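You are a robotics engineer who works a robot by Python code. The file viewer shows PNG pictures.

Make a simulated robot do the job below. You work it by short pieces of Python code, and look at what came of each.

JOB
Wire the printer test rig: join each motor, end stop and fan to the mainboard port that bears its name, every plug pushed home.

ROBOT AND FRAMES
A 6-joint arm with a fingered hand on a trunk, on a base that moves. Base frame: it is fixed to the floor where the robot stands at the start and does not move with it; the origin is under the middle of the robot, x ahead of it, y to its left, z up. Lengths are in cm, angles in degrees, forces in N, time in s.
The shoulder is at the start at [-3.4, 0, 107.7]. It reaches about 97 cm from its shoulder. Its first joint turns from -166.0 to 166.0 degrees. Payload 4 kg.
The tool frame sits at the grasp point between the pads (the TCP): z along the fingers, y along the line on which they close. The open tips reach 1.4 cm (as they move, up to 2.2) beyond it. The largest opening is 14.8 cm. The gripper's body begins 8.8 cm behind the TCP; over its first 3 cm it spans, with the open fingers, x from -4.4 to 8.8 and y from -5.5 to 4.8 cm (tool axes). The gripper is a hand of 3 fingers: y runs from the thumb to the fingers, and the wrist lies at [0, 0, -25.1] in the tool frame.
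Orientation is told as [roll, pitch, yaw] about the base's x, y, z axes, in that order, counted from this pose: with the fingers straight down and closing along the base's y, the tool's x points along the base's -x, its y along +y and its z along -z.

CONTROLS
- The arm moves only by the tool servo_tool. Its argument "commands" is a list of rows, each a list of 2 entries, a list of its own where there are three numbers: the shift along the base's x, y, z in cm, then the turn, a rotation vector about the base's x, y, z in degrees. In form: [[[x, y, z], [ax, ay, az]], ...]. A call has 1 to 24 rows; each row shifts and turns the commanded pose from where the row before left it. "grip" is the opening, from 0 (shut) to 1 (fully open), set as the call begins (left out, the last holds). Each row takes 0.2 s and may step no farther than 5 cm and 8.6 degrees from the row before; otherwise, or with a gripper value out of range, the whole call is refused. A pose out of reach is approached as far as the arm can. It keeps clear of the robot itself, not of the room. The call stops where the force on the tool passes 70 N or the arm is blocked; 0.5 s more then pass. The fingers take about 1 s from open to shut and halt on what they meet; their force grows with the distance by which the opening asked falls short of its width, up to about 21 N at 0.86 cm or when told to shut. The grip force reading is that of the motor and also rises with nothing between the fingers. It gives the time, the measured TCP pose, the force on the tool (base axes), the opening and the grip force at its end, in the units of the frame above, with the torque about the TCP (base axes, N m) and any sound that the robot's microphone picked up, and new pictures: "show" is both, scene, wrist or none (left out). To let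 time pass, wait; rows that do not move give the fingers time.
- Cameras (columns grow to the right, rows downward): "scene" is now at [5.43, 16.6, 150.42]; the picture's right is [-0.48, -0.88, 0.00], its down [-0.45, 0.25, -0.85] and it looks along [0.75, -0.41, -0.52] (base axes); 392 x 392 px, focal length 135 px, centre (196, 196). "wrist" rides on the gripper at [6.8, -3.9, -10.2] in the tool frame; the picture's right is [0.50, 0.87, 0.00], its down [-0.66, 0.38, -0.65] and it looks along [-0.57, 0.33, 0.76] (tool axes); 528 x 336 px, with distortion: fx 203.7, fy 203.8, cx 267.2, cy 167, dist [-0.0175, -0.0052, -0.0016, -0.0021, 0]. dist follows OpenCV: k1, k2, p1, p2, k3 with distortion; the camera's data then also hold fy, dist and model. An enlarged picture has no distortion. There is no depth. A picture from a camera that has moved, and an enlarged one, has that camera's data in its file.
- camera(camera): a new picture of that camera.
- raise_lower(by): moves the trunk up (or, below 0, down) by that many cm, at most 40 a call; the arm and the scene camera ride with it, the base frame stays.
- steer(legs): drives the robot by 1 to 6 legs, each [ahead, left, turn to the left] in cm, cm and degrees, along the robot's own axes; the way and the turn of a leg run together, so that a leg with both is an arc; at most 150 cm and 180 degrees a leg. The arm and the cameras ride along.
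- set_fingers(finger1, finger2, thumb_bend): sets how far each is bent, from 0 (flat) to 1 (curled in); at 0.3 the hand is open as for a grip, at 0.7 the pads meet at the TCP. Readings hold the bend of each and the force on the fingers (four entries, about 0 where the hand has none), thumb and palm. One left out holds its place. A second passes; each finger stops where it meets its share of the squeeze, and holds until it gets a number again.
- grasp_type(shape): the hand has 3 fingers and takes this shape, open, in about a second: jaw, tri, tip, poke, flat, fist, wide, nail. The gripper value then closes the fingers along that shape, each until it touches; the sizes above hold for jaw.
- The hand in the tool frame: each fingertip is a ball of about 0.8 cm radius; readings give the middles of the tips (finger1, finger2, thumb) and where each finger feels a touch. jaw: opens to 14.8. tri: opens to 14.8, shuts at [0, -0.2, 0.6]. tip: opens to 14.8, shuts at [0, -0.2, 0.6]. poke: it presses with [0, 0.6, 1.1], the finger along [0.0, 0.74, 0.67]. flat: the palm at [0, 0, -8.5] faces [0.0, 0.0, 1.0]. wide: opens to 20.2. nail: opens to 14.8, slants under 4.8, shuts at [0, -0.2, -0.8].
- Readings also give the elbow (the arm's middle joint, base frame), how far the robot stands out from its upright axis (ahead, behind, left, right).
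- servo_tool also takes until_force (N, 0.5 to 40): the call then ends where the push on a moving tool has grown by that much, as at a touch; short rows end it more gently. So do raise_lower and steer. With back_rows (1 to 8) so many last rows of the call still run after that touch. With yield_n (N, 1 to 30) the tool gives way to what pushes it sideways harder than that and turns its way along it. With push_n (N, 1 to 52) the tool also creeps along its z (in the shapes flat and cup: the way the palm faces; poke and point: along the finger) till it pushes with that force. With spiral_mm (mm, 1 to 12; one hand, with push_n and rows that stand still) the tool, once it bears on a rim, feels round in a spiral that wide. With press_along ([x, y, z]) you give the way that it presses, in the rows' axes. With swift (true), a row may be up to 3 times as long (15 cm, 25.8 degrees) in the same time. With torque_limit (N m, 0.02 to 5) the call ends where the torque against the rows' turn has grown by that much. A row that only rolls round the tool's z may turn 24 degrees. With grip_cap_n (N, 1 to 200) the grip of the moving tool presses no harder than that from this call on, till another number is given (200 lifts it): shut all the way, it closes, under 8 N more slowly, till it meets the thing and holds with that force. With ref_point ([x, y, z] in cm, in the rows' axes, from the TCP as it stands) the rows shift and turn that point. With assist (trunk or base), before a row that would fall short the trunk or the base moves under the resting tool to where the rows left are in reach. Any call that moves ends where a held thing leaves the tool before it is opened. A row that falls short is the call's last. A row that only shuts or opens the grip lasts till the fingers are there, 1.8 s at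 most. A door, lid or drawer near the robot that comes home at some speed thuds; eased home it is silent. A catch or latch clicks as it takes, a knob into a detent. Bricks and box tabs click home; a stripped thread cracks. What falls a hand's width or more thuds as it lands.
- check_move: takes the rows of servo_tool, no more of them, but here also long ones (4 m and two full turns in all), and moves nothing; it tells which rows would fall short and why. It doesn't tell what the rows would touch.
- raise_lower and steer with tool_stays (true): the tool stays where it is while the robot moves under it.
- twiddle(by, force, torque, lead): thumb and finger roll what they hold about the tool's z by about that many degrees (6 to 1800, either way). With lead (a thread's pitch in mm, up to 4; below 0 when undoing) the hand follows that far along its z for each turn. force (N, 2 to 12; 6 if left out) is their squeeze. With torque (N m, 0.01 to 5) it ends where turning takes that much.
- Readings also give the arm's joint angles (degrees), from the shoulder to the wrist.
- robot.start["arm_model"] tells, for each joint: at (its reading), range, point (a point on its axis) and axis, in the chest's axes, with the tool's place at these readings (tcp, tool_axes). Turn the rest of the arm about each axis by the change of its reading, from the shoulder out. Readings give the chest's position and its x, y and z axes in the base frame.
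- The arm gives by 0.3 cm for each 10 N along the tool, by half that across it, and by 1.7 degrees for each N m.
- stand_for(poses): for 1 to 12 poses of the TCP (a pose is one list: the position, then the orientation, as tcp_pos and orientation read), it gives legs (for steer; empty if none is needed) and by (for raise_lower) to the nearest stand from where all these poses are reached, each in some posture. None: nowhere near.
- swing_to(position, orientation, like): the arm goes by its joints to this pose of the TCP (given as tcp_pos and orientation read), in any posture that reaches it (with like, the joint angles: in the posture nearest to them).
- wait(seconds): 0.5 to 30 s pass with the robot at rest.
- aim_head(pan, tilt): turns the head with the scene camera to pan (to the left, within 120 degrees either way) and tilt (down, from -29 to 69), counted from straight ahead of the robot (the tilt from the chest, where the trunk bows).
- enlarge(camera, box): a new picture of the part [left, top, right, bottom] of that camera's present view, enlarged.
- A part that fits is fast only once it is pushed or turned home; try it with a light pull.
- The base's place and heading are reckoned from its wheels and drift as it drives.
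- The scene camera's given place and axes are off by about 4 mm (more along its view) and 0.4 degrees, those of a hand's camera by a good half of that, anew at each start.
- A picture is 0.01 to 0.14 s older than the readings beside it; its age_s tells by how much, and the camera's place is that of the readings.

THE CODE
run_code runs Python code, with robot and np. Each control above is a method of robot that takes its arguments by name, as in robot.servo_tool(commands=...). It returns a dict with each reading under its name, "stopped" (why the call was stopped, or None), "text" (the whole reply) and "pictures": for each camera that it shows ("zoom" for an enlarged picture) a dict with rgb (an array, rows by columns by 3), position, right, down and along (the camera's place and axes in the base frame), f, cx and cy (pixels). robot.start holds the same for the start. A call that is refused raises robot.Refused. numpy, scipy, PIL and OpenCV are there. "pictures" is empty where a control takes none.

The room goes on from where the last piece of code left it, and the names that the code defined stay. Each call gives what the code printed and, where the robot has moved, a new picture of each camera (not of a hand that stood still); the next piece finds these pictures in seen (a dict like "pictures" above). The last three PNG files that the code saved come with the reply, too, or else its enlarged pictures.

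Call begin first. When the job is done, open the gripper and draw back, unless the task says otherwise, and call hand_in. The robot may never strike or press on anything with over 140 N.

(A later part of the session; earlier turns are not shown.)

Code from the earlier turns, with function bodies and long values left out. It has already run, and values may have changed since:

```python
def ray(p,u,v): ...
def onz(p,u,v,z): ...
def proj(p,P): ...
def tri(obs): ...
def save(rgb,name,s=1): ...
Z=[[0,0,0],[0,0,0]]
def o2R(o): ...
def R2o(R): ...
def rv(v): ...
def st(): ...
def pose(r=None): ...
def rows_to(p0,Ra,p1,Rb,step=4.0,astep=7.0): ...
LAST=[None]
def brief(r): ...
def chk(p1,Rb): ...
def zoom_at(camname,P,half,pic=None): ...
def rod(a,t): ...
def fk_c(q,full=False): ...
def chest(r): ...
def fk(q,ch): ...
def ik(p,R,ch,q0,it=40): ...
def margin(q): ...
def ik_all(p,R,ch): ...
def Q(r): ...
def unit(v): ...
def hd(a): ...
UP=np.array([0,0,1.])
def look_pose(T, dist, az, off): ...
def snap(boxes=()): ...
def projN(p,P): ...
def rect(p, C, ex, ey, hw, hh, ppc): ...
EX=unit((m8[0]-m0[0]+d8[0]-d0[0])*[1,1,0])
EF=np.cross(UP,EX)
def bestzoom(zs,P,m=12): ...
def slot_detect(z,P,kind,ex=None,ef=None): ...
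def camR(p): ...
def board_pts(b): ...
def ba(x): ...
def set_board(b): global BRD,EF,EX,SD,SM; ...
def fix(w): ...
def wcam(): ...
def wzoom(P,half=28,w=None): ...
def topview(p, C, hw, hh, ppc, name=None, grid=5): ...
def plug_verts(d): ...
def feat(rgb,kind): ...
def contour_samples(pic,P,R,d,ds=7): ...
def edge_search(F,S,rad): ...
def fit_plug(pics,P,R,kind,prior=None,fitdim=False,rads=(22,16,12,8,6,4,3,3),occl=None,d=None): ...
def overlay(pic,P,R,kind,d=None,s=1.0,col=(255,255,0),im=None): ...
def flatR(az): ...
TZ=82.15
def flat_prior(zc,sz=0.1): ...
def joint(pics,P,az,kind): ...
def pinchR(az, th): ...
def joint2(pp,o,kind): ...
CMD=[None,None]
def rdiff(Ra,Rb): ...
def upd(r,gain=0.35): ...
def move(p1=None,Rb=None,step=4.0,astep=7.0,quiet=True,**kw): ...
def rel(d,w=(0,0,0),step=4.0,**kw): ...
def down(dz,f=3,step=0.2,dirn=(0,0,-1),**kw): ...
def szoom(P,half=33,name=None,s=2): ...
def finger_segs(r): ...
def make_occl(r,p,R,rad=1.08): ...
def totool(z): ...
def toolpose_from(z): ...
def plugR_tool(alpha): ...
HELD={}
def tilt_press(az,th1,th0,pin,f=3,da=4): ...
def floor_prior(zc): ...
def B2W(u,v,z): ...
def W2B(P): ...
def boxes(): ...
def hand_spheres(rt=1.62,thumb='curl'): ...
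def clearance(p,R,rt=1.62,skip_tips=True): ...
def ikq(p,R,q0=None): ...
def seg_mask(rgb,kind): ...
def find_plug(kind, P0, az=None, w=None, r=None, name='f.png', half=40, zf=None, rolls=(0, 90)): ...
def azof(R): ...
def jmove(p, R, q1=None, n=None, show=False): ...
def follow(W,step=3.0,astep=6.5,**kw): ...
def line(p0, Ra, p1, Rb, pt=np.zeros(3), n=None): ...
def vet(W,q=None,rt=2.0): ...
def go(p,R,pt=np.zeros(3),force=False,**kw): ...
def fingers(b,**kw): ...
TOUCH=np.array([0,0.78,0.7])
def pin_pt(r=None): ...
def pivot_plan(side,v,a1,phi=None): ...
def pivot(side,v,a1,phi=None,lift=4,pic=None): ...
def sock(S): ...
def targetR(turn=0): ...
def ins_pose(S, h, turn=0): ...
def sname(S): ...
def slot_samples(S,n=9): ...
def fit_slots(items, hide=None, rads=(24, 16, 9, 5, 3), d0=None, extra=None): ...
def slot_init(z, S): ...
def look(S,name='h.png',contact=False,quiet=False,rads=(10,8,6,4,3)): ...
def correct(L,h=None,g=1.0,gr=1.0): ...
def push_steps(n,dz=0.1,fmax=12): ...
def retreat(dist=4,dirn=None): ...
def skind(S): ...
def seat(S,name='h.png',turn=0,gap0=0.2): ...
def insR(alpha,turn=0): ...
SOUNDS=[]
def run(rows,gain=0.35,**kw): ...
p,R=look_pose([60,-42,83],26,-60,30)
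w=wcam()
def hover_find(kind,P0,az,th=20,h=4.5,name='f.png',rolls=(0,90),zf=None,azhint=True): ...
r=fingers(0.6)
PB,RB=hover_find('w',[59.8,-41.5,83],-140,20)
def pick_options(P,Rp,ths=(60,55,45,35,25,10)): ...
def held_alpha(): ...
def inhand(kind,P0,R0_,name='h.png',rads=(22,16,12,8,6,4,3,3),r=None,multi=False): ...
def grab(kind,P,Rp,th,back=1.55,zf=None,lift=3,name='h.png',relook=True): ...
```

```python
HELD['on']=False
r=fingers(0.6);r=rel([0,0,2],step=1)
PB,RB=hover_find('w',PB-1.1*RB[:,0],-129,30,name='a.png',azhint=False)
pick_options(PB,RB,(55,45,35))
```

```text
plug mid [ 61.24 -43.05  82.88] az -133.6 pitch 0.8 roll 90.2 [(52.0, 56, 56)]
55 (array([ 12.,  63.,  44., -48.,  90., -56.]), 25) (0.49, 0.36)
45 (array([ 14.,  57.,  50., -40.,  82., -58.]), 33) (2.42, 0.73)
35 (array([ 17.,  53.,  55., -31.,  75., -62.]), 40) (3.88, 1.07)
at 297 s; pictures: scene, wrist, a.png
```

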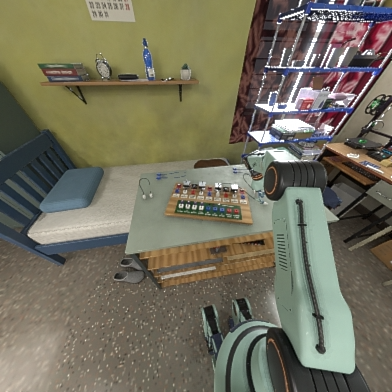

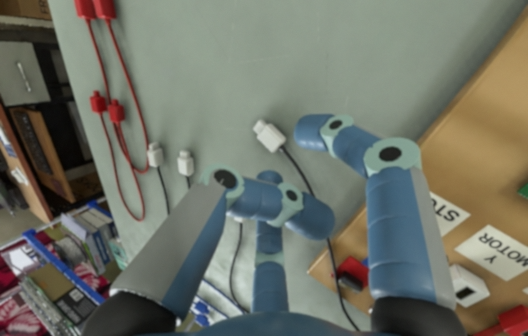

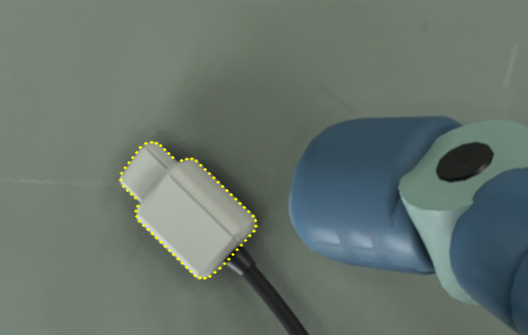

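```python
def grab(kind,P,Rp,th,back=1.5,zf=None,lift=3,name='h.png',relook=True,fname=None):
    az=azof(Rp);roll=0 if abs(Rp[2,2])>abs(Rp[2,1]) else 90
    R=pinchR(az,th);G=P-back*Rp[:,0]
    fingers(0.615)
    if relook:
        r=go(G+[0,0,3.5]-1.5*hd(az)-R@TOUCH,R,TOUCH)
        P,Rp=find_plug(kind,P-1.1*Rp[:,0],az,name=fname,rolls=(roll,),zf=zf);az=azof(Rp);R=pinchR(az,th);G=P-back*Rp[:,0]
    r=go(G+[0,0,1.9]-R@TOUCH,R,TOUCH,step=1.5)
    bc=0.651 if roll==0 else 0.64
    fingers(bc-0.02)
    r=move(G+[0,0,0.7]-R@TOUCH,R,step=0.6,until_force=4)
    if not r['stopped']: r=down(1.2,2.2,0.1)
    tp=CMD[0]+CMD[1]@TOUCH;print('touch-G',tp-G,r['contact_force'],bool(r['stopped']))
    for i in range(4):
        r=run([[[0,0,0.07],[0,0,0]],Z,Z,Z],gain=0)
        if r['mean force'][2]<0.6 and max(r['finger forces'][:2])<0.3:break
    for b in (bc-0.004,bc+0.012,bc+0.03):
        r=fingers(b);print(round(b,3),r['fingertips'][:2],r['finger forces'][:2])
    HELD.update(on=True,roll=roll,kind=kind,d=np.zeros(3),dz=0)
    r=rel([0,0,0.4],step=0.4)
    r=fingers(0.8);print(r['fingertips'][:2],r['finger forces'][:2])
    if min(r['finger forces'][:2])<1: HELD['on']=False;raise RuntimeError('empty pinch')
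    r=rel([0,0,lift-0.4],step=0.8)
    if 1<min(r['finger forces'][:2])<6: r=fingers(0.8)
    Rh=plugR_tool(90-th)@rv([roll,0,0])
    return inhand(kind,pin_pt(r)+Rh[:,0]*back,Rh,name,multi=True)
grab('w',PB,RB,35);
```

```text
plug mid [ 61.38 -42.97  82.99] az -132.6 pitch -1.8 roll 86.7 [(46.0, 48, 62)]
touch-G [-0.06  0.02  0.03] [0.7, -0.4, 1.6] True
0.636 [[1.83, 1.05, 0.68], [-1.83, 1.03, 0.64]] [0.1, 0.0]
0.652 [[1.48, 0.76, 0.64], [-1.53, 0.91, 0.6]] [1.1, 1.3]
0.67 [[1.28, 0.58, 0.75], [-1.34, 0.66, 0.8]] [7.6, 7.6]
[[1.2, 0.16, 0.62], [-1.32, 0.36, 0.73]] [8.3, 8.3]
in hand alpha 56.7 off [ 0.1  1.7 -4. ] pinch in plug [-1.65  0.23 -0.09] [(51.0, 60, 106)] N [8.2, 8.3]
at 312 s; pictures: scene, wrist, h.png
```

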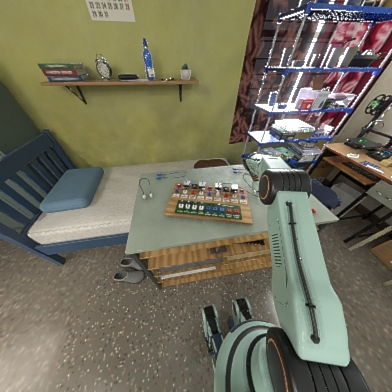

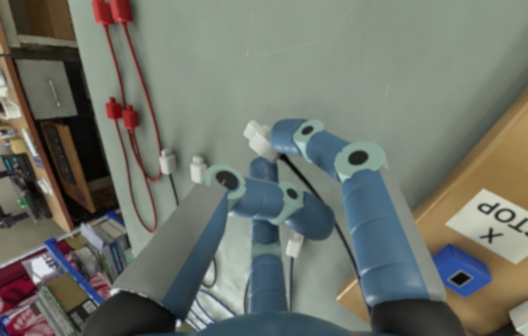

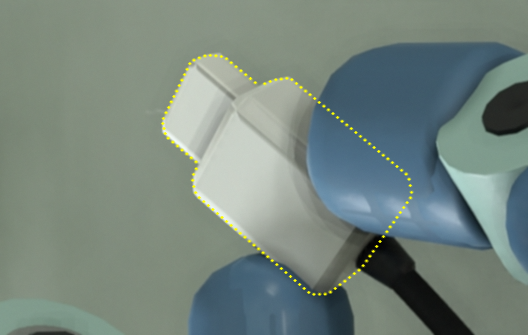

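```python
def yaw_path(p1,R1,pt,via=None):
    # like line(), but the turn about the vertical is chosen so that the last joint stays in range
    best=None
    p0,Ra=CMD
    def hyaw(R): x=R[:,0];return np.degrees(np.arctan2(x[1],x[0]))
    dy=(hyaw(R1)-hyaw(Ra)+180)%360-180
    for d in (dy,dy-360*np.sign(dy)):
        Rb=rv([0,0,-d])@R1;w=rdiff(Rb,Ra);a=p0+Ra@pt;b=p1+R1@pt;n=int(max(np.linalg.norm(b-a),abs(d)/2.5,np.linalg.norm(w)/2.5))+1
        W=[]
        for t in np.arange(1,n+1)/n:
            R=rv([0,0,d*t])@rv(w*t)@Ra;W.append((a+(b-a)*t-R@pt,R))
        v=vet(W)
        if v['ok']:return W,v
        best=best or (W,v)
    return best
def goy(p1,R1,pt=np.zeros(3),**kw):
    W,v=yaw_path(np.array(p1,float),R1,pt)
    if not v['ok']:raise RuntimeError(str(v))
    return follow(W,**kw)
def pivot(side,v,a1,phi=None,lift=4,pic=None,extra=0.25,name='h.png'):
    C,n,Ra,Rb,pin=pivot_plan(side,v,a1,phi);pre=C-1.5*n;C=C+n*extra
    goy(pre+[0,0,lift]-Ra@pin,Ra,pin,step=2.5,astep=5)
    W=line(*CMD,pre-Ra@pin,Ra,pin)
    W2=line(*W[-1],C-Ra@pin,Ra,pin);W3=line(*W2[-1],C-Rb@pin,Rb,pin);W4=line(*W3[-1],C-n*1.0-Rb@pin,Rb,pin);W4+=line(*W4[-1],C-n*1.0+[0,0,3]-Rb@pin,Rb,pin)
    vv=vet(W+W2+W3+W4,rt=1.4);print('pivot',C,vv)
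    if not vv['ok']:raise RuntimeError('pivot path')
    follow(W,step=1.5,astep=5);r=follow(W2,step=0.5,until_force=6)
    r=follow(W3,astep=3,until_force=7);print('F',r['contact_force'],r['finger forces'][:2])
    if pic:save(wzoom(C,50)['rgb'],pic)
    r=follow(W4,step=1.0)
    Rn=rv([a1-held_alpha(),0,0]);return inhand(HELD['kind'],pin+Rn@(HELD['P']-pin),Rn@HELD['R'],name,multi=True)
pin=pin_pt()
r=go(B2W(30,4,98)-pinchR(-133,10)@pin,pinchR(-133,10),pin,step=2)
r=goy(B2W(29,1,96)-pinchR(62,0)@pin,pinchR(62,0),pin,step=2,astep=5);brief(r)
pivot(+1,0,15,pic='a.png');
```

```text
tcp [55.16, -34.26, 96.9] o [0.2, 0.0, 151.9] F [-0.2, -0.6, 0.3] w 3.81 gf 8.1 J [28.3, 20.3, 0.0, 87.3, 5.4, 63.2, 77.6] stop None
pivot [ 55.8  -30.34  85.38] {'ok': True, 'margin': 49, 'clear': 1.23, 'table': 4.06, 'jump': 4, 'q': array([33., 26., 94., 26., 58., 60.])}
F [-0.8, -1.4, -0.2] [8.3, 8.6]
in hand alpha 29.9 off [ 0.   0.8 -1.8] pinch in plug [-1.53  0.53 -0.05] [(26.0, 42, 95)] N [8.4, 8.3]
at 339 s; pictures: scene, wrist, a.png, h.png
```

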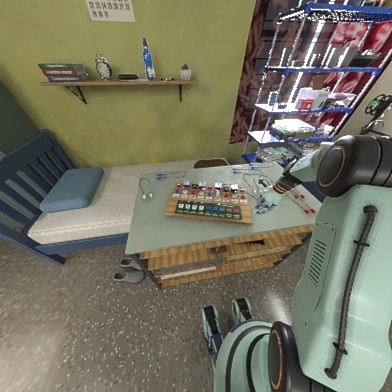

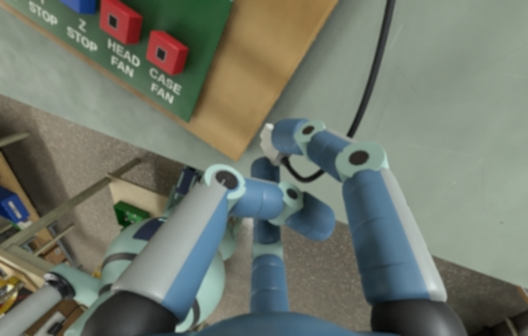

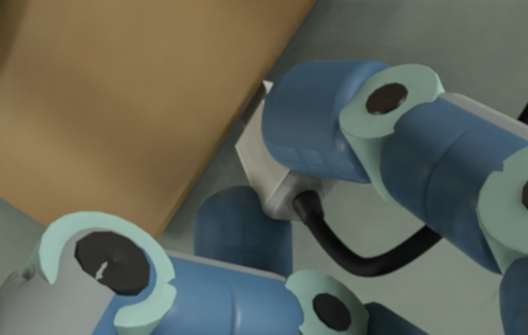

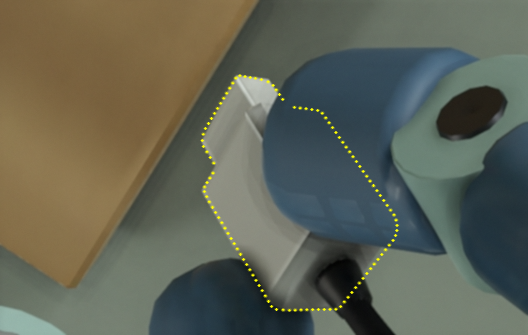

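```python
S=('M',3)
def ins_options(S):
    for turn in (0,180):
        p,R=ins_pose(S,-0.5,turn);q=ikq(p,R);print(turn,None if q is None else (q.round(),round(margin(q))),clearance(p,R,1.4),'thumb side',np.round([-R[:,1]@EX,-R[:,1]@EF],1))
ins_options(S)
def to_hover(S,turn,h=0.9,zc=None):
    HELD['turn']=turn;p,R=ins_pose(S,h,turn);pin=pin_pt();a=CMD[0]+CMD[1]@pin;b=p+R@pin
    zc=zc or max(b[2]+6,a[2])
    go(CMD[0]+[0,0,zc-a[2]],CMD[1],step=2)
    goy(p+[0,0,zc-b[2]],R,pin,step=2.5,astep=5)
    r=go(p,R,step=1.2,until_force=4);return r
r=to_hover(S,180);brief(r)
L1=look(S,rads=(14,10,8,6,4,3))
```

```text
0 (array([   6.,   27.,   96.,   43.,   48., -106.]), 51) (1.29, 7.05) thumb side [ 0.9 -0. ]
180 (array([-19.,  44.,  63., -27.,  84., 137.]), 31) (1.29, 7.05) thumb side [-0.9  0. ]
tcp [69.46, -4.31, 95.75] o [29.2, 0.0, 150.4] F [-0.5, 0.0, 0.1] w 3.46 gf 0.0 J [-18.5, 39.1, 0.0, 59.6, -25.8, 90.5, 132.5] stop stopped in row 16: the held thing left the tool; the commanded pose is now the measured one
tcp [69.78, -3.76, 89.69] o [30.1, 0.7, 150.3] F [-0.3, 0.5, -1.1] w 3.5 gf 0.0 J [-19.0, 43.3, 0.0, 62.1, -26.9, 85.1, 136.4] stop None
tip-slot u,v,z [0.35 0.01 0.87] rot [ 3.5 -0.3  0.3] alpha 30.0 plugfit [(1.0, 3, 71)] slots [(36, 36), (36, 36), (36, 36), (1, 2)] init 0.97 shift [ 0.19  0.23 -0.14]
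at 348 s; pictures: scene, wrist, h.png
```

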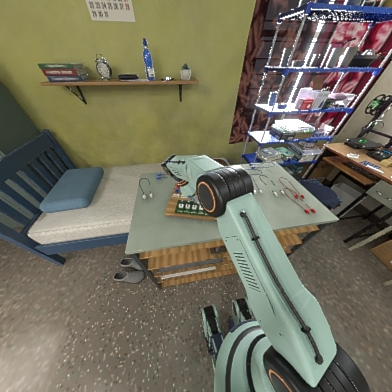

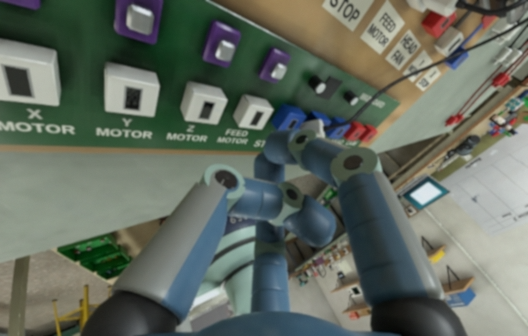

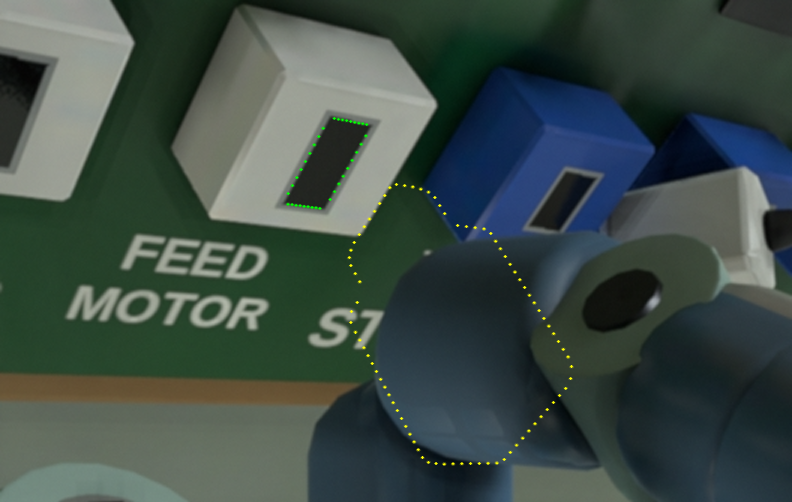

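```python
HELD['on']=False
_run=run
def run(rows,gain=0.35,**kw):
    r=_run(rows,gain,**kw)
    if HELD.get('on') and min(r['finger forces'][:2])<0.5:
        HELD['on']=False;brief(r);raise RuntimeError('lost the plug')
    return r
r=fingers(0.6);r=rel([0,0,6],step=2)
def park():
    a=CMD[0].copy()
    if a[2]<104: go([a[0],a[1],104],CMD[1])
    return goy([50,-45,108],pinchR(150,0),step=3.5)
r=park()
def overview(name='o.png',P=None,half=48,s=2.5):
    z=zoom_at('scene',B2W(0,5,86) if P is None else P,half)
    save(z['rgb'][50:-50],name,s);return z
zo=overview(half=42)
```

```text
at 355 s; pictures: scene, wrist, o.png
```

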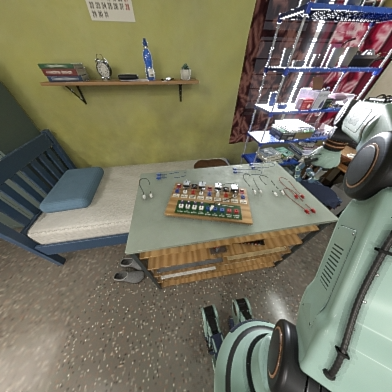

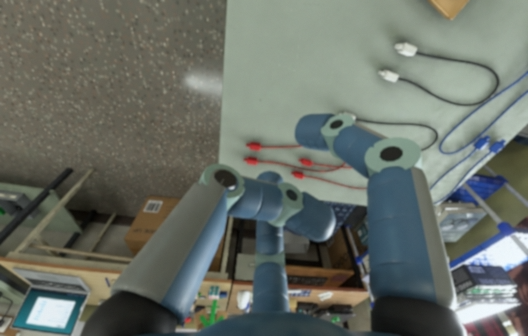

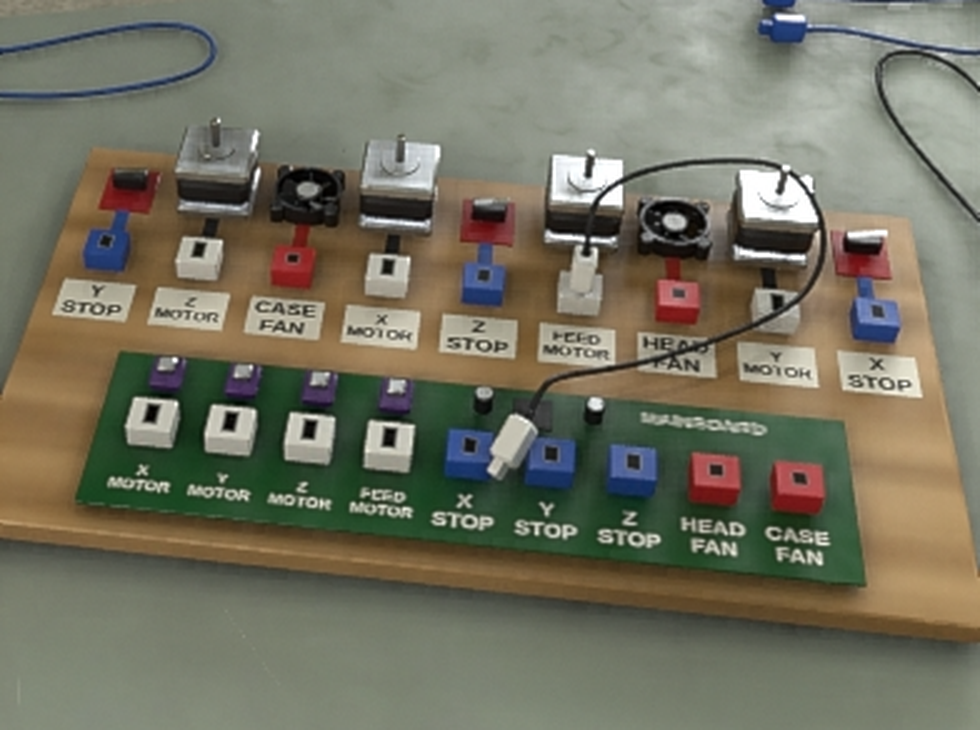

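```python
P0=onz(zo,513/2.5,443/2.5+50,86.7);Pn=onz(zo,494/2.5,472/2.5+50,86.7);az=np.degrees(np.arctan2(*(Pn-P0)[1::-1]));print(P0,W2B(P0),az)
def free_fit(kind,P0,az,zs,rolls=(0,90),pitches=(-20,0,20),name='f.png'):
    # pose of a plug that lies anywhere, from several wrist views (picture, occlusion test)
    pics=[a for a,b in zs];ocs={id(a):b for a,b in zs};oc=lambda pic,X:ocs[id(pic)](pic,X);best=None
    for ro in rolls:
      for pt in pitches:
        Rp=flatR(az)@rv([0,pt,0])@rv([ro,0,0]);P=P0+1.1*Rp[:,0]
        f=fit_plug(pics[:1],P,Rp,kind,prior=lambda Pn,Rn:np.array([(Pn-P)@unit(P-pics[0]['position'])/0.3]),rads=(30,22,16,10,7,4),occl=oc)
        sc=f[3][0][0]/f[3][0][2]
        if best is None or sc>best[0]:best=(sc,f)
    f=best[1]
    if len(pics)>1:f=fit_plug(pics,f[0],f[1],kind,rads=(30,22,16,12,10,8),occl=oc)
    P,R=f[:2]
    if R[2,2]<-0.5 or (abs(R[2,2])<=0.5 and R[2,1]<0):R=R@rv([180,0,0])
    print('plug mid',P-1.1*R[:,0],W2B(P-1.1*R[:,0]),'az %.1f pitch %.1f roll %.1f'%(azof(R),np.degrees(np.arcsin(R[2,0])),np.degrees(np.arctan2(R[2,1],R[2,2]))),f[3])
    if name:save(np.hstack([overlay(z,P,R,kind) for z in pics]),name)
    return P,R
def view(P0,half=40):
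    r=st();w=wcam();return wzoom(P0,half,w),make_occl(r,*toolpose_from(w))
zs=[]
for a in (az+70,az):
    R=pinchR(a,15);goy(P0+[0,0,5.5]-2*hd(a)-R@TOUCH,R,TOUCH);zs.append(view(P0))
PB,RB=free_fit('w',P0,az,zs[::-1],rolls=(0,30,-30,90))
pick_options(PB,RB)
```

```text
[66.61 -9.39 86.7 ] [ 1.42 -0.21 86.7 ] 129.45620273711972
plug mid [ 66.62 -10.    86.38] [ 1.96  0.08 86.38] az 122.6 pitch -29.9 roll 0.3 [(43.0, 52, 53), (43.0, 54, 54)]
60 None (-0.48, 3.9)
55 (array([ 11.,  66.,  31.,  35., 118.,  39.]), -3) (-0.46, 4.09)
45 (array([ 10.,  56.,  47.,  28., 104.,  35.]), 11) (-0.4, 4.46)
35 (array([ 8., 47., 59., 23., 92., 34.]), 23) (-0.34, 4.8)
25 (array([ 6., 40., 69., 18., 80., 35.]), 35) (-0.28, 5.1)
10 (array([ 1., 32., 82.,  8., 62., 42.]), 53) (-0.2, 5.45)
at 362 s; pictures: scene, wrist, f.png
```

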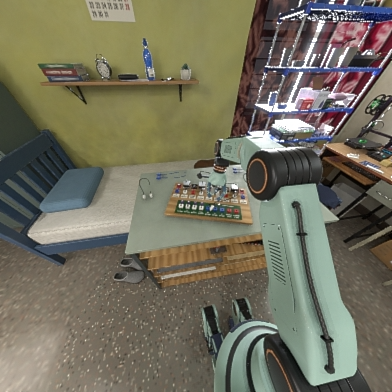

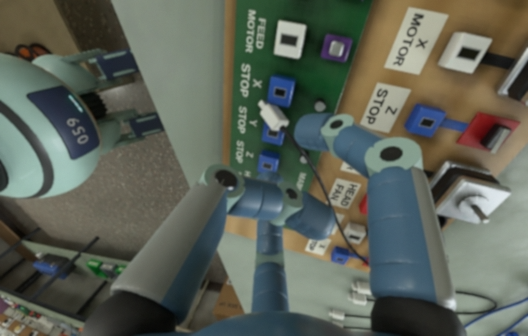

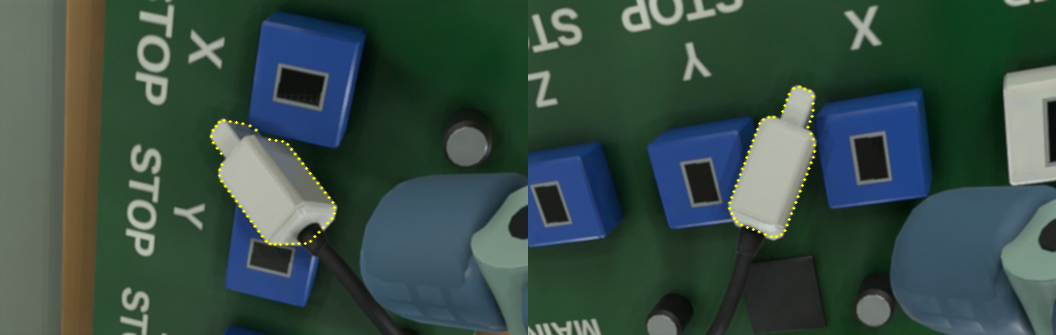

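```python
def close_on(roll,kind):
    bc=0.651 if roll==0 else 0.64
    for b in (bc-0.004,bc+0.012,bc+0.032):
        r=fingers(b)
    print(r['fingertips'][:2],r['finger forces'][:2])
    if min(r['finger forces'][:2])<1: raise RuntimeError('empty pinch')
    HELD.update(on=True,roll=roll,kind=kind,d=np.zeros(3),dz=0,bc=bc)
    return r
def grab(kind,P,Rp,th,back=1.5,zf=None,lift=3,name='h.png',relook=True,fname=None,off=0.0,below=0.35):
    az=azof(Rp);roll=0 if abs(Rp[2,2])>abs(Rp[2,1]) else 90
    R=pinchR(az,th);G=P-back*Rp[:,0]
    fingers(0.615)
    if relook:
        r=goy(G+[0,0,3.5]-1.5*hd(az)-R@TOUCH,R,TOUCH)
        P,Rp=find_plug(kind,P-1.1*Rp[:,0],az,name=fname,rolls=(roll,),zf=zf);az=azof(Rp);R=pinchR(az,th);G=P-back*Rp[:,0]
    G=G+off*Rp[:,2 if roll==0 else 1]
    r=go(G+[0,0,1.9]-R@TOUCH,R,TOUCH,step=1.5,force=not relook)
    bc=0.651 if roll==0 else 0.64
    fingers(bc-0.02)
    r=move(G+[0,0,0.7]-R@TOUCH,R,step=0.6,until_force=4)
    if not r['stopped']: r=down(0.7+below,2.2,0.1)
    tp=CMD[0]+CMD[1]@TOUCH;print('touch-G',tp-G,r['contact_force'],bool(r['stopped']))
    if r['stopped']:
      for i in range(4):
        r=run([[[0,0,0.06],[0,0,0]],Z,Z,Z],gain=0)
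        if r['mean force'][2]<0.6 and max(r['finger forces'][:2])<0.3:break
    r=close_on(roll,kind)
    r=rel([0,0,lift],step=0.6)
    if min(r['finger forces'][:2])<6: r=fingers(bc+0.045)
    pit=np.degrees(np.arcsin(Rp[2,0]));Rh=plugR_tool(90-th+pit)@rv([roll,0,0])
    return inhand(kind,pin_pt(r)+Rh[:,0]*back-0.15*Rh[:,2 if roll==0 else 1],Rh,name,multi=True)
grab('w',PB,RB,38,back=1.5,relook=False,off=0.25,below=0.1);
```

```text
touch-G [-0.03  0.01 -0.06] [-0.2, 1.1, 0.9] False
[[1.21, 0.75, 0.72], [-1.12, 0.71, 0.67]] [5.4, 6.8]
in hand alpha 18.5 off [-0.1 -4.   9.1] pinch in plug [-1.27  0.12  0.2 ] [(45.0, 51, 86)] N [8.5, 8.5]
at 374 s; pictures: scene, wrist, h.png
```

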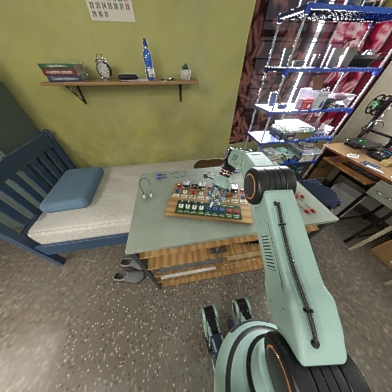

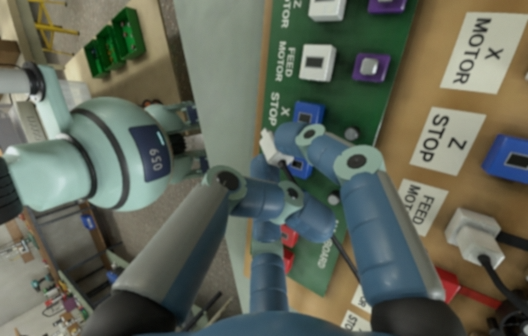

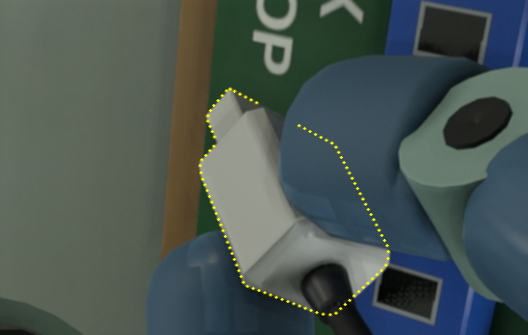

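```python
ins_options(S)
r=to_hover(S,0,zc=91);brief(r)
L1=look(S,'a.png',rads=(14,10,8,6,4,3))
r=correct(L1,0.7)
L1=look(S,'b.png')
```

```text
0 (array([-10.,  20., 104., -14.,  27.,  29.]), 43) (1.0, 6.81) thumb side [ 0.2 -0.9]
180 (array([  -6.,   45.,   56.,    2.,   86., -167.]), 5) (1.0, 6.81) thumb side [-0.2  0.9]
tcp [68.42, -4.65, 89.49] o [18.4, 1.1, -108.1] F [0.8, -0.7, -0.3] w 3.55 gf 8.0 J [-10.1, 19.1, 0.0, 104.0, -13.2, 29.1, 28.2] stop None
tip-slot u,v,z [0.09 0.27 0.45] rot [-3.8 -0.7 -3.3] alpha 22.3 plugfit [(12.0, 19, 66)] slots [(22, 24), (36, 36), (36, 36)] init 0.53 shift [-0.12  0.09 -0.06]
tip-slot u,v,z [-0.09  0.2   0.6 ] rot [ 0.3  3.7 -2.4] alpha 20.9 plugfit [(11.0, 15, 64)] slots [(20, 20), (36, 36), (36, 36)] init 0.58 shift [-0.19  0.09 -0.06]
at 383 s; pictures: scene, wrist, a.png, b.png
```

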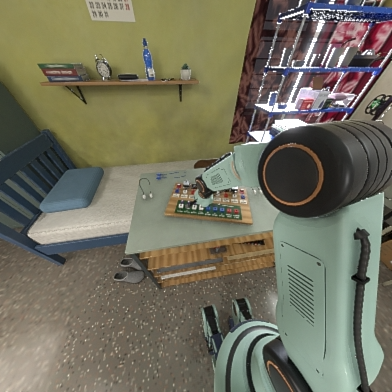

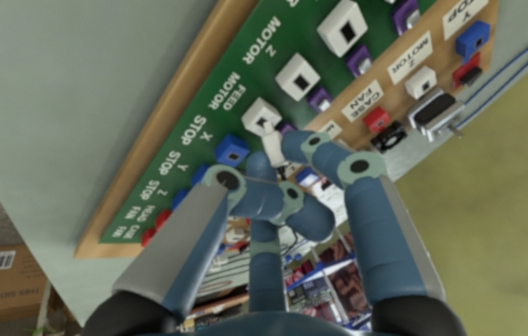

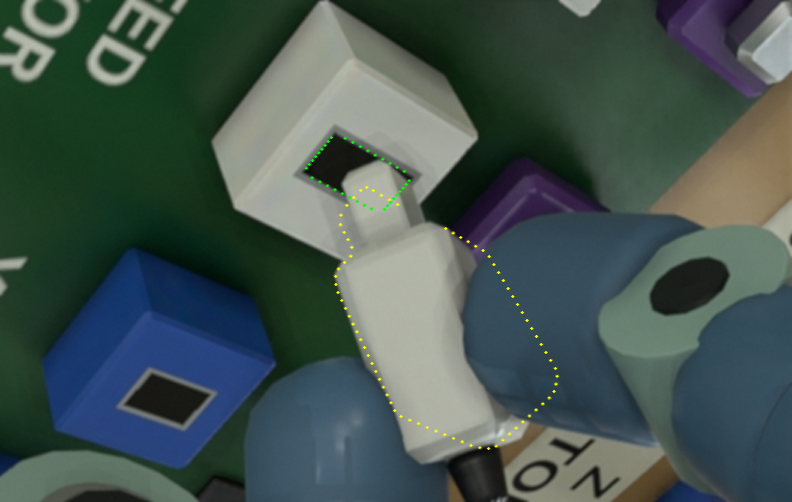

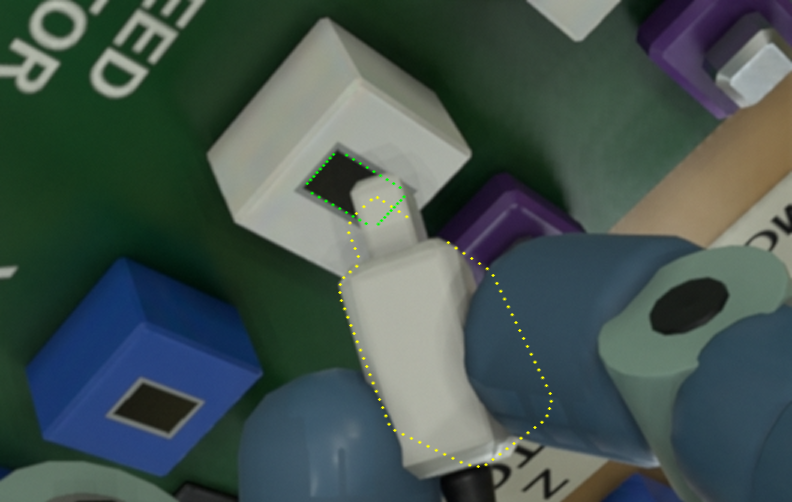

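```python
def inhand_global(name='h.png',alphas=(10,25,40,55),spins=(-40,-20,0,20,40),back=1.45):
    kind=HELD['kind'];r=st();w=wcam();zt=totool(w);ft=np.array(r['fingertips']);mid=(ft[0]+ft[1])/2
    u,v=proj(zt,mid+[0,-0.4,0.6]);hw,hh=50,32
    zt=totool(fix(robot.enlarge(camera='wrist',box=[int(u-hw),int(v-hh),int(u+hw),int(v+hh)])['pictures']['zoom']));oc=make_occl(r,np.zeros(3),np.eye(3))
    def pr(P,R):
        q=R.T@(mid-P);return np.array([(P+q[0]*R[:,0]-mid)[0]/0.15])
    res=[]
    for al in alphas:
        for sp in spins:
            Rh=plugR_tool(al)@rv([HELD['roll']+sp,0,0])
            f=fit_plug([zt],mid+back*Rh[:,0],Rh,kind,prior=pr,rads=(30,22,14,8,4,3),occl=oc);res.append(f)
    res.sort(key=lambda f:-f[3][0][0]*f[3][0][0]/f[3][0][2]);P,R=res[0][:2];HELD.update(P=P,R=R);al=held_alpha()
    print('in hand alpha %.1f'%al,'off',rdiff(R,plugR_tool(al)@rv([HELD['roll'],0,0])).round(1),'pinch in plug',R.T@(mid-P),[f[3][0] for f in res[:3]],r['fingertips'][:2],r['finger forces'][:2],r['touch'])
    if name:save(overlay(zt,P,R,kind,s=1.5),name)
r=rel([0,0,3],step=1)
inhand_global()
```

```text
in hand alpha 28.0 off [10.2 14.6 44.7] pinch in plug [-1.28  0.14 -0.16] [(29.0, 37, 95), (16.0, 25, 84), (13.0, 21, 80)] [[0.57, 1.37, 0.71], [-0.39, -0.37, 0.21]] [6.5, 6.6] [[0.49, 1.06, 0.57], [-0.31, 0.1, 0.51], None]
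at 385 s; pictures: scene, wrist, h.png
```

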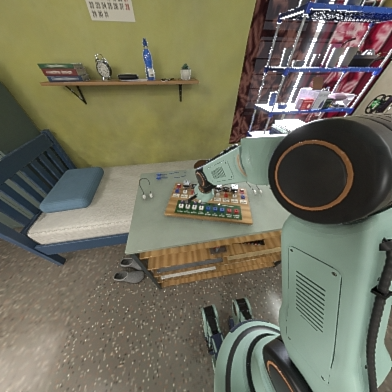

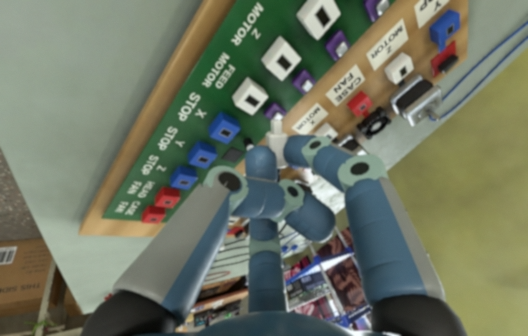

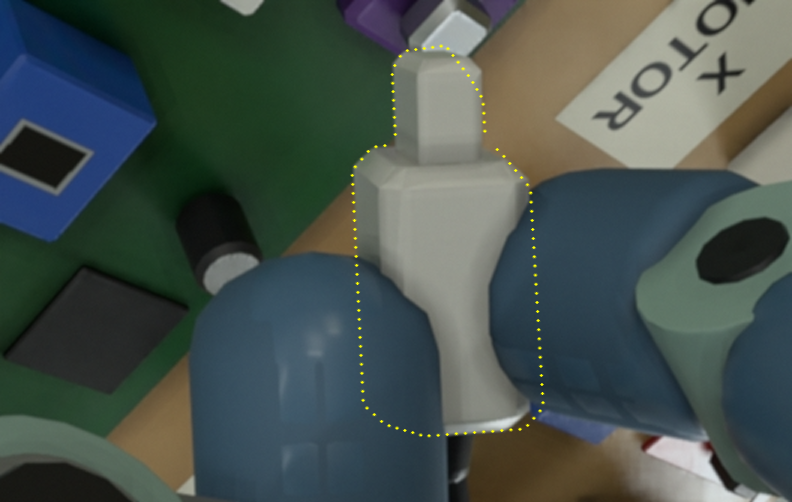

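```python
tip=CMD[0]+CMD[1]@(HELD['P']+0.8*HELD['R'][:,0]);T=B2W(-3,-10.5,TZ+0.8)
d=T-tip
r=run(rows_to(CMD[0],CMD[1],CMD[0]+d*[1,1,0],CMD[1],3.5)+rows_to(np.zeros(3),CMD[1],d*[0,0,1],CMD[1],2.5));brief(r);print(r['fingertips'][:2],r['finger forces'][:2],r['bend'])
for b in (0.69,0.68,0.67):
    r=fingers(b);print(b,r['fingertips'][:2],r['finger forces'][:2],r['bend'])
    if min(r['finger forces'][:2])<4:break
save(wzoom(T+[0,0,1.5],45)['rgb'],'a.png')
```

```text
tcp [61.02, -2.58, 92.7] o [22.5, 0.7, -104.7] F [-0.9, 0.3, -0.5] w 3.72 gf 0.0 J [-13.3, 5.9, 0.0, 120.9, -21.8, 22.5, 36.1] stop stopped in row 4: the held thing left the tool; the commanded pose is now the measured one
Traceback (most recent call last):
  File "code60", line 4, in <module>
    r=run(rows_to(CMD[0],CMD[1],CMD[0]+d*[1,1,0],CMD[1],3.5)+rows_to(np.zeros(3),CMD[1],d*[0,0,1],CMD[1],2.5));brief(r);print(r['fingertips'][:2],r['finger forces'][:2],r['bend'])
  File "code55", line 7, in run
    HELD['on']=False;brief(r);raise RuntimeError('lost the plug')
                              ^^^^^^^^^^^^^^^^^^^^^^^^^^^^^^^^^^^
RuntimeError: lost the plug
at 386 s; pictures: scene, wrist
```

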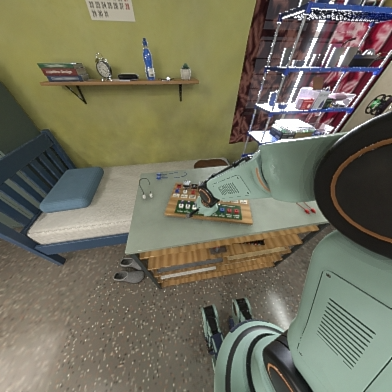

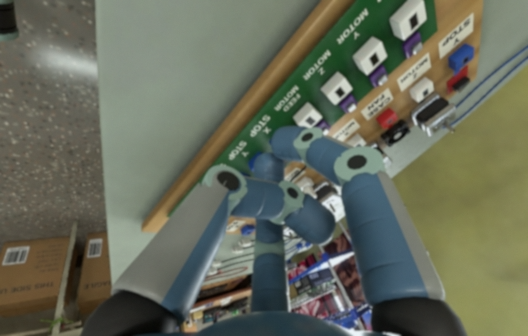

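```python
r=fingers(0.6);r=park();zo=overview(half=42)
```

```text
at 392 s; pictures: scene, wrist, o.png
```

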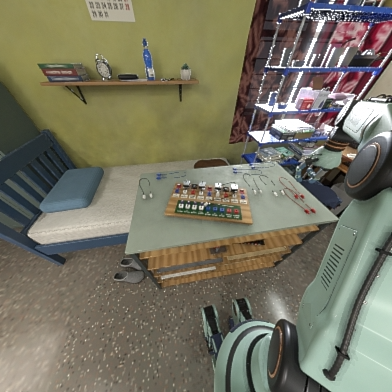

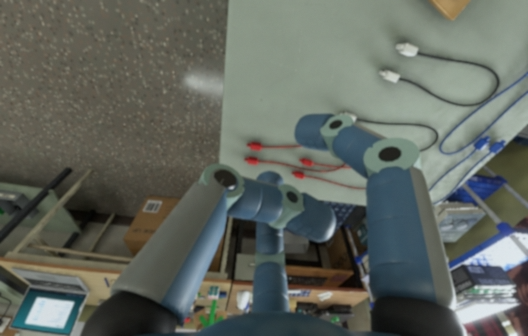

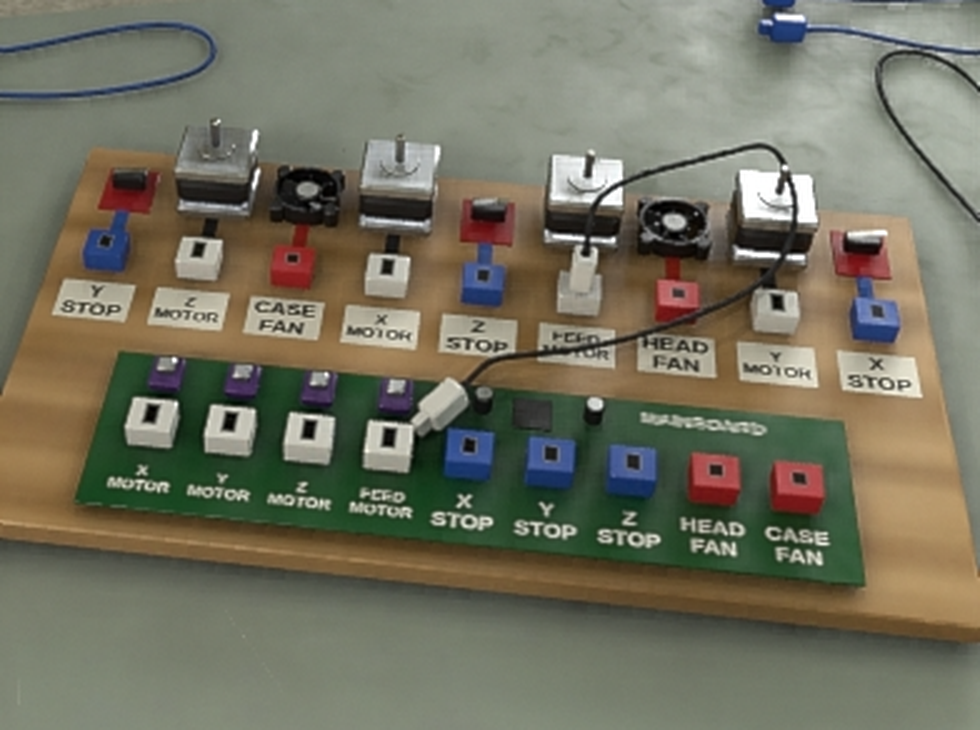

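```python
robot.grasp_type(shape='jaw');upd(st())
p,R=look_pose(B2W(12,15,88),24,10,30);r=goy(p,R)
w=wcam();save(wzoom(B2W(12,15,89),75,w)['rgb'],'a.png',2)
```

```text
at 398 s; pictures: scene, wrist, a.png
```

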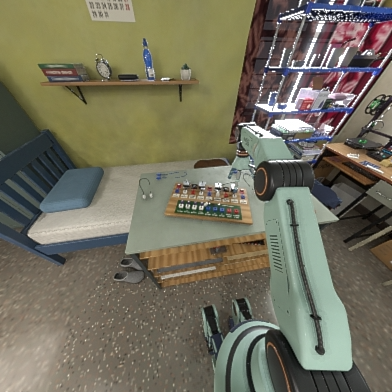

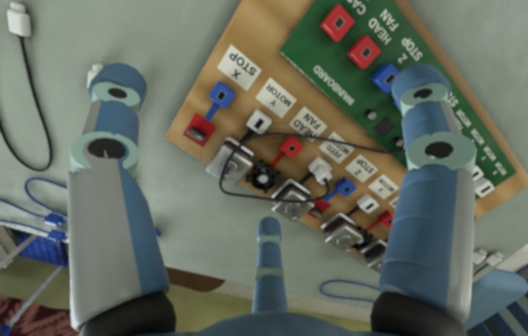

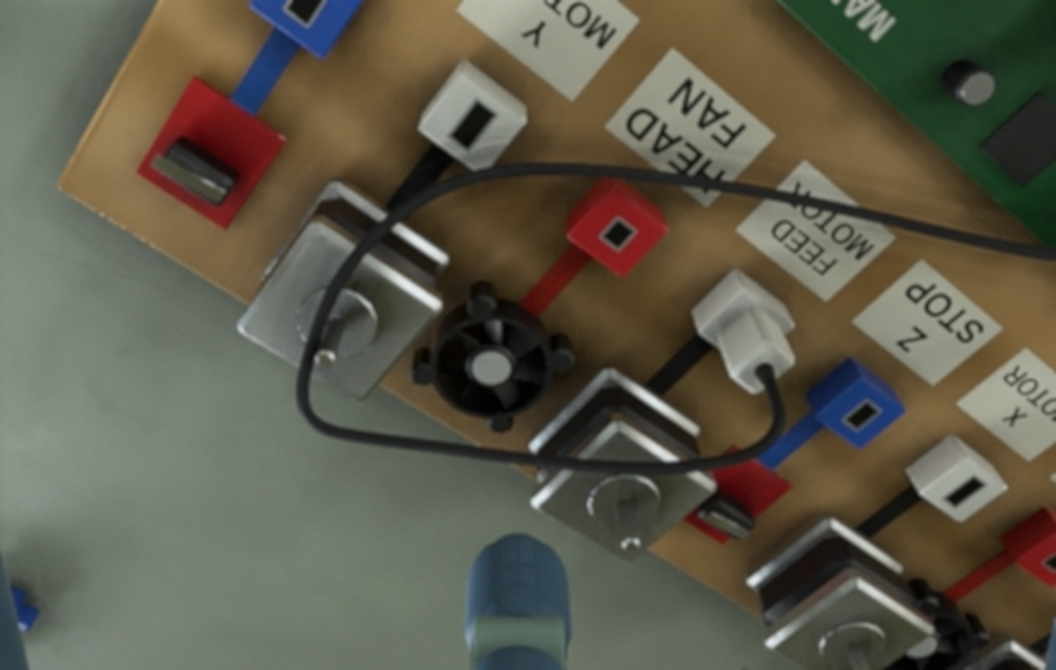

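```python
def pincer(b=0.6):
    robot.set_fingers(finger1=0.45,finger2=0.45,thumb_bend=0.6);robot.set_fingers(thumb_bend=1.0);r=robot.set_fingers(thumb_bend=1.0);r=fingers(b);upd(r,0);return r
r=pincer();print(r['fingertips'])
def ov2w(z,u,v,h,s=2.5): return onz(z,u/s,v/s+50,h)
P0=ov2w(zo,443,403,85.9);Pn=ov2w(zo,418,430,85.7);az=np.degrees(np.arctan2(*(Pn-P0)[1::-1]));print(P0,W2B(P0),az)
zs=[]
for a in (az+70,az):
    R=pinchR(a,15);goy(P0+[0,0,6]-2*hd(a)-R@TOUCH,R,TOUCH);zs.append(view(P0))
PB,RB=free_fit('w',P0,az,zs[::-1],rolls=(0,30,-30,60,-60,90))
pick_options(PB,RB)
```

```text
[[2.28, 1.31, 0.58], [-2.29, 1.37, 0.6], [0.02, 2.85, -3.87]]
[70.72 -7.59 85.9 ] [-2.09  2.58 85.9 ] 120.5575790914354
plug mid [70.4  -8.23 85.44] [-1.37  2.6  85.44] az 107.1 pitch -16.1 roll -2.7 [(27.0, 53, 53), (35.0, 55, 55)]
60 (array([ 13.,  68.,  32.,  47., 111.,  50.]), 4) (-0.88, 2.87)
55 (array([ 12.,  63.,  39.,  43., 106.,  47.]), 9) (-0.85, 3.06)
45 (array([10., 55., 50., 36., 95., 46.]), 20) (-0.85, 3.43)
35 (array([ 8., 49., 58., 29., 85., 46.]), 30) (-0.85, 3.77)
25 (array([ 5., 43., 66., 23., 76., 49.]), 39) (-0.85, 4.06)
10 (array([-0., 36., 76., 10., 62., 58.]), 53) (-0.85, 4.42)
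at 410 s; pictures: scene, wrist, f.png
```

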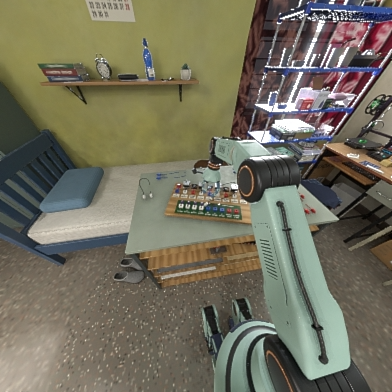

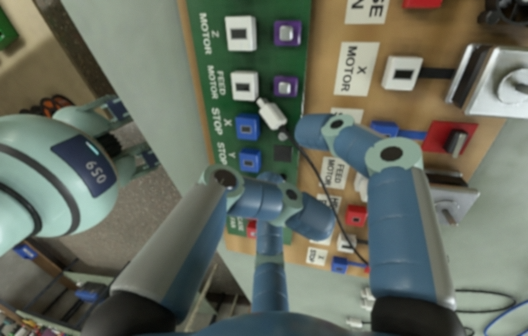

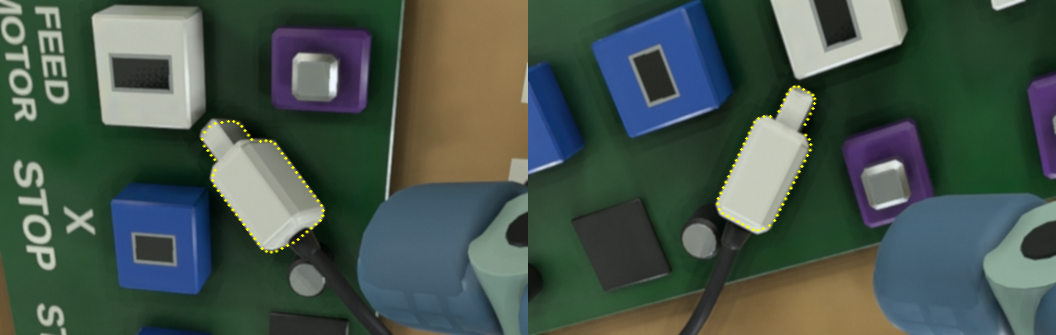

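```python
def skew(r):
    a,b=np.array(r['fingertips'][:2]);return round(float(a[1]-b[1]),2),round(float(a[2]-b[2]),2)
def squeeze(N=4.0,b0=None,quiet=False):
    b=HELD['b'] if b0 is None else b0
    for i in range(10):
        r=fingers(b);f=np.mean(r['finger forces'][:2]);HELD['b']=b
        if f>=N-0.4:break
        b+=np.clip((N-f)*0.0028,0.003,0.011)
        if b>0.705:break
    if not quiet:print('b %.3f'%HELD['b'],r['fingertips'][:2],r['finger forces'][:2])
    return r
def close_on(roll,kind,N=4.2):
    bc=0.651 if roll==0 else 0.64
    fingers(bc-0.004);r=squeeze(N,bc+0.012)
    if min(r['finger forces'][:2])<1: raise RuntimeError('empty pinch')
    HELD.update(on=True,roll=roll,kind=kind,d=np.zeros(3),dz=0,bc=bc)
    return r
def grab(kind,P,Rp,th,back=1.5,zf=None,lift=3,name='h.png',relook=True,fname=None,off=0.0,below=0.35,gap=0.02,side=0):
    az=azof(Rp);roll=0 if abs(Rp[2,2])>abs(Rp[2,1]) else 90
    R=pinchR(az,th);G=P-back*Rp[:,0]
    fingers(0.615)
    if relook:
        r=goy(G+[0,0,3.5]-1.5*hd(az)-R@TOUCH,R,TOUCH)
        P,Rp=find_plug(kind,P-1.1*Rp[:,0],az,name=fname,rolls=(roll,),zf=zf);az=azof(Rp);R=pinchR(az,th);G=P-back*Rp[:,0]
    G=G+off*Rp[:,2 if roll==0 else 1]+side*R[:,0]
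    r=go(G+[0,0,1.9]-R@TOUCH,R,TOUCH,step=1.5,force=not relook)
    bc=0.651 if roll==0 else 0.64
    fingers(bc-gap)
    r=move(G+[0,0,0.7]-R@TOUCH,R,step=0.6,until_force=4)
    if not r['stopped']: r=down(0.7+below,2.2,0.1)
    tp=CMD[0]+CMD[1]@TOUCH;print('touch-G',tp-G,r['contact_force'],r['finger forces'][:2],bool(r['stopped']))
    if r['stopped']:
      for i in range(4):
        r=run([[[0,0,0.06],[0,0,0]],Z,Z,Z],gain=0)
        if r['mean force'][2]<0.6 and max(r['finger forces'][:2])<0.3:break
    r=close_on(roll,kind)
    r=rel([0,0,lift],step=0.6)
    if np.mean(r['finger forces'][:2])<3.3: r=squeeze(4.2)
    pit=np.degrees(np.arcsin(Rp[2,0]));Rh=plugR_tool(90-th+pit)@rv([roll,0,0])
    return inhand(kind,pin_pt(r)+Rh[:,0]*back-0.15*Rh[:,2 if roll==0 else 1],Rh,name,multi=True)
print(pinchR(107,45)[:,0]@EX)
grab('w',PB,RB,45,back=1.6,relook=False,off=0.15,below=0.1,gap=0.016,side=0.12,lift=2);
print(skew(LAST[0]))
```

```text
-0.7046289345001071
touch-G [ 0.04 -0.02 -0.01] [0.6, 0.1, 0.0] [0.0, 0.0] False
b 0.682 [[1.1, 0.48, 0.6], [-1.18, 0.66, 0.81]] [7.3, 6.6]
in hand alpha 25.6 off [ -0.5   9.4 -10.4] pinch in plug [-1.62  0.02  0.03] [(41.0, 41, 95)] N [6.7, 6.8]
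(-0.38, -0.18)
at 424 s; pictures: scene, wrist, h.png
```

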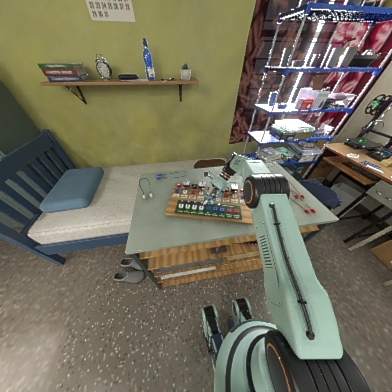

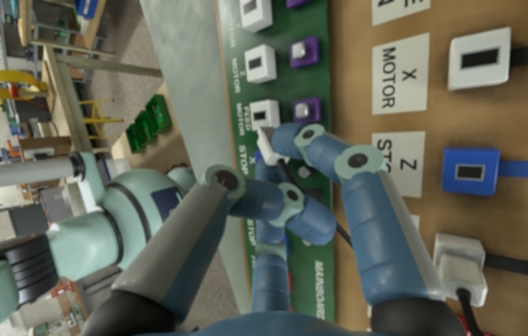

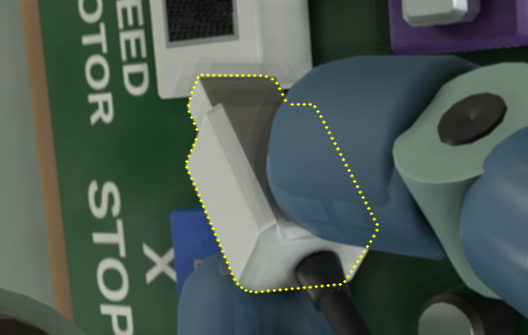

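```python
def fstat(r): print(r['clock'],'skew',skew(r),r['fingertips'][:2],r['finger forces'][:2],r['bend'][:2])
for i in range(3): fstat(robot.wait(seconds=1.0))
for b in (0.676,0.671,0.667):
    r=fingers(b);HELD['b']=b;print(b,end=' ');fstat(r)
    if min(r['finger forces'][:2])<4.3:break
for i in range(3): fstat(robot.wait(seconds=1.5))
```

```text
425.0 skew (-0.38, -0.18) [[0.91, 0.41, 0.64], [-1.18, 0.79, 0.82]] [6.7, 6.6] [0.68, 0.65]
426.0 skew (-0.38, -0.18) [[0.91, 0.41, 0.64], [-1.18, 0.79, 0.82]] [6.7, 6.7] [0.68, 0.65]
427.0 skew (-0.38, -0.18) [[0.91, 0.41, 0.64], [-1.18, 0.79, 0.82]] [6.7, 6.7] [0.68, 0.65]
0.676 428.3 skew (0.01, 0.01) [[1.28, 0.68, 0.62], [-1.25, 0.67, 0.61]] [0.0, 0.0] [0.67, 0.67]
429.8 skew (0.01, 0.01) [[1.28, 0.68, 0.62], [-1.25, 0.67, 0.61]] [0.0, 0.1] [0.67, 0.67]
431.3 skew (0.01, 0.01) [[1.28, 0.68, 0.62], [-1.25, 0.67, 0.61]] [0.0, 0.0] [0.67, 0.67]
432.8 skew (0.01, 0.01) [[1.28, 0.68, 0.62], [-1.25, 0.67, 0.61]] [0.1, 0.0] [0.67, 0.67]
at 433 s; pictures: scene, wrist
```

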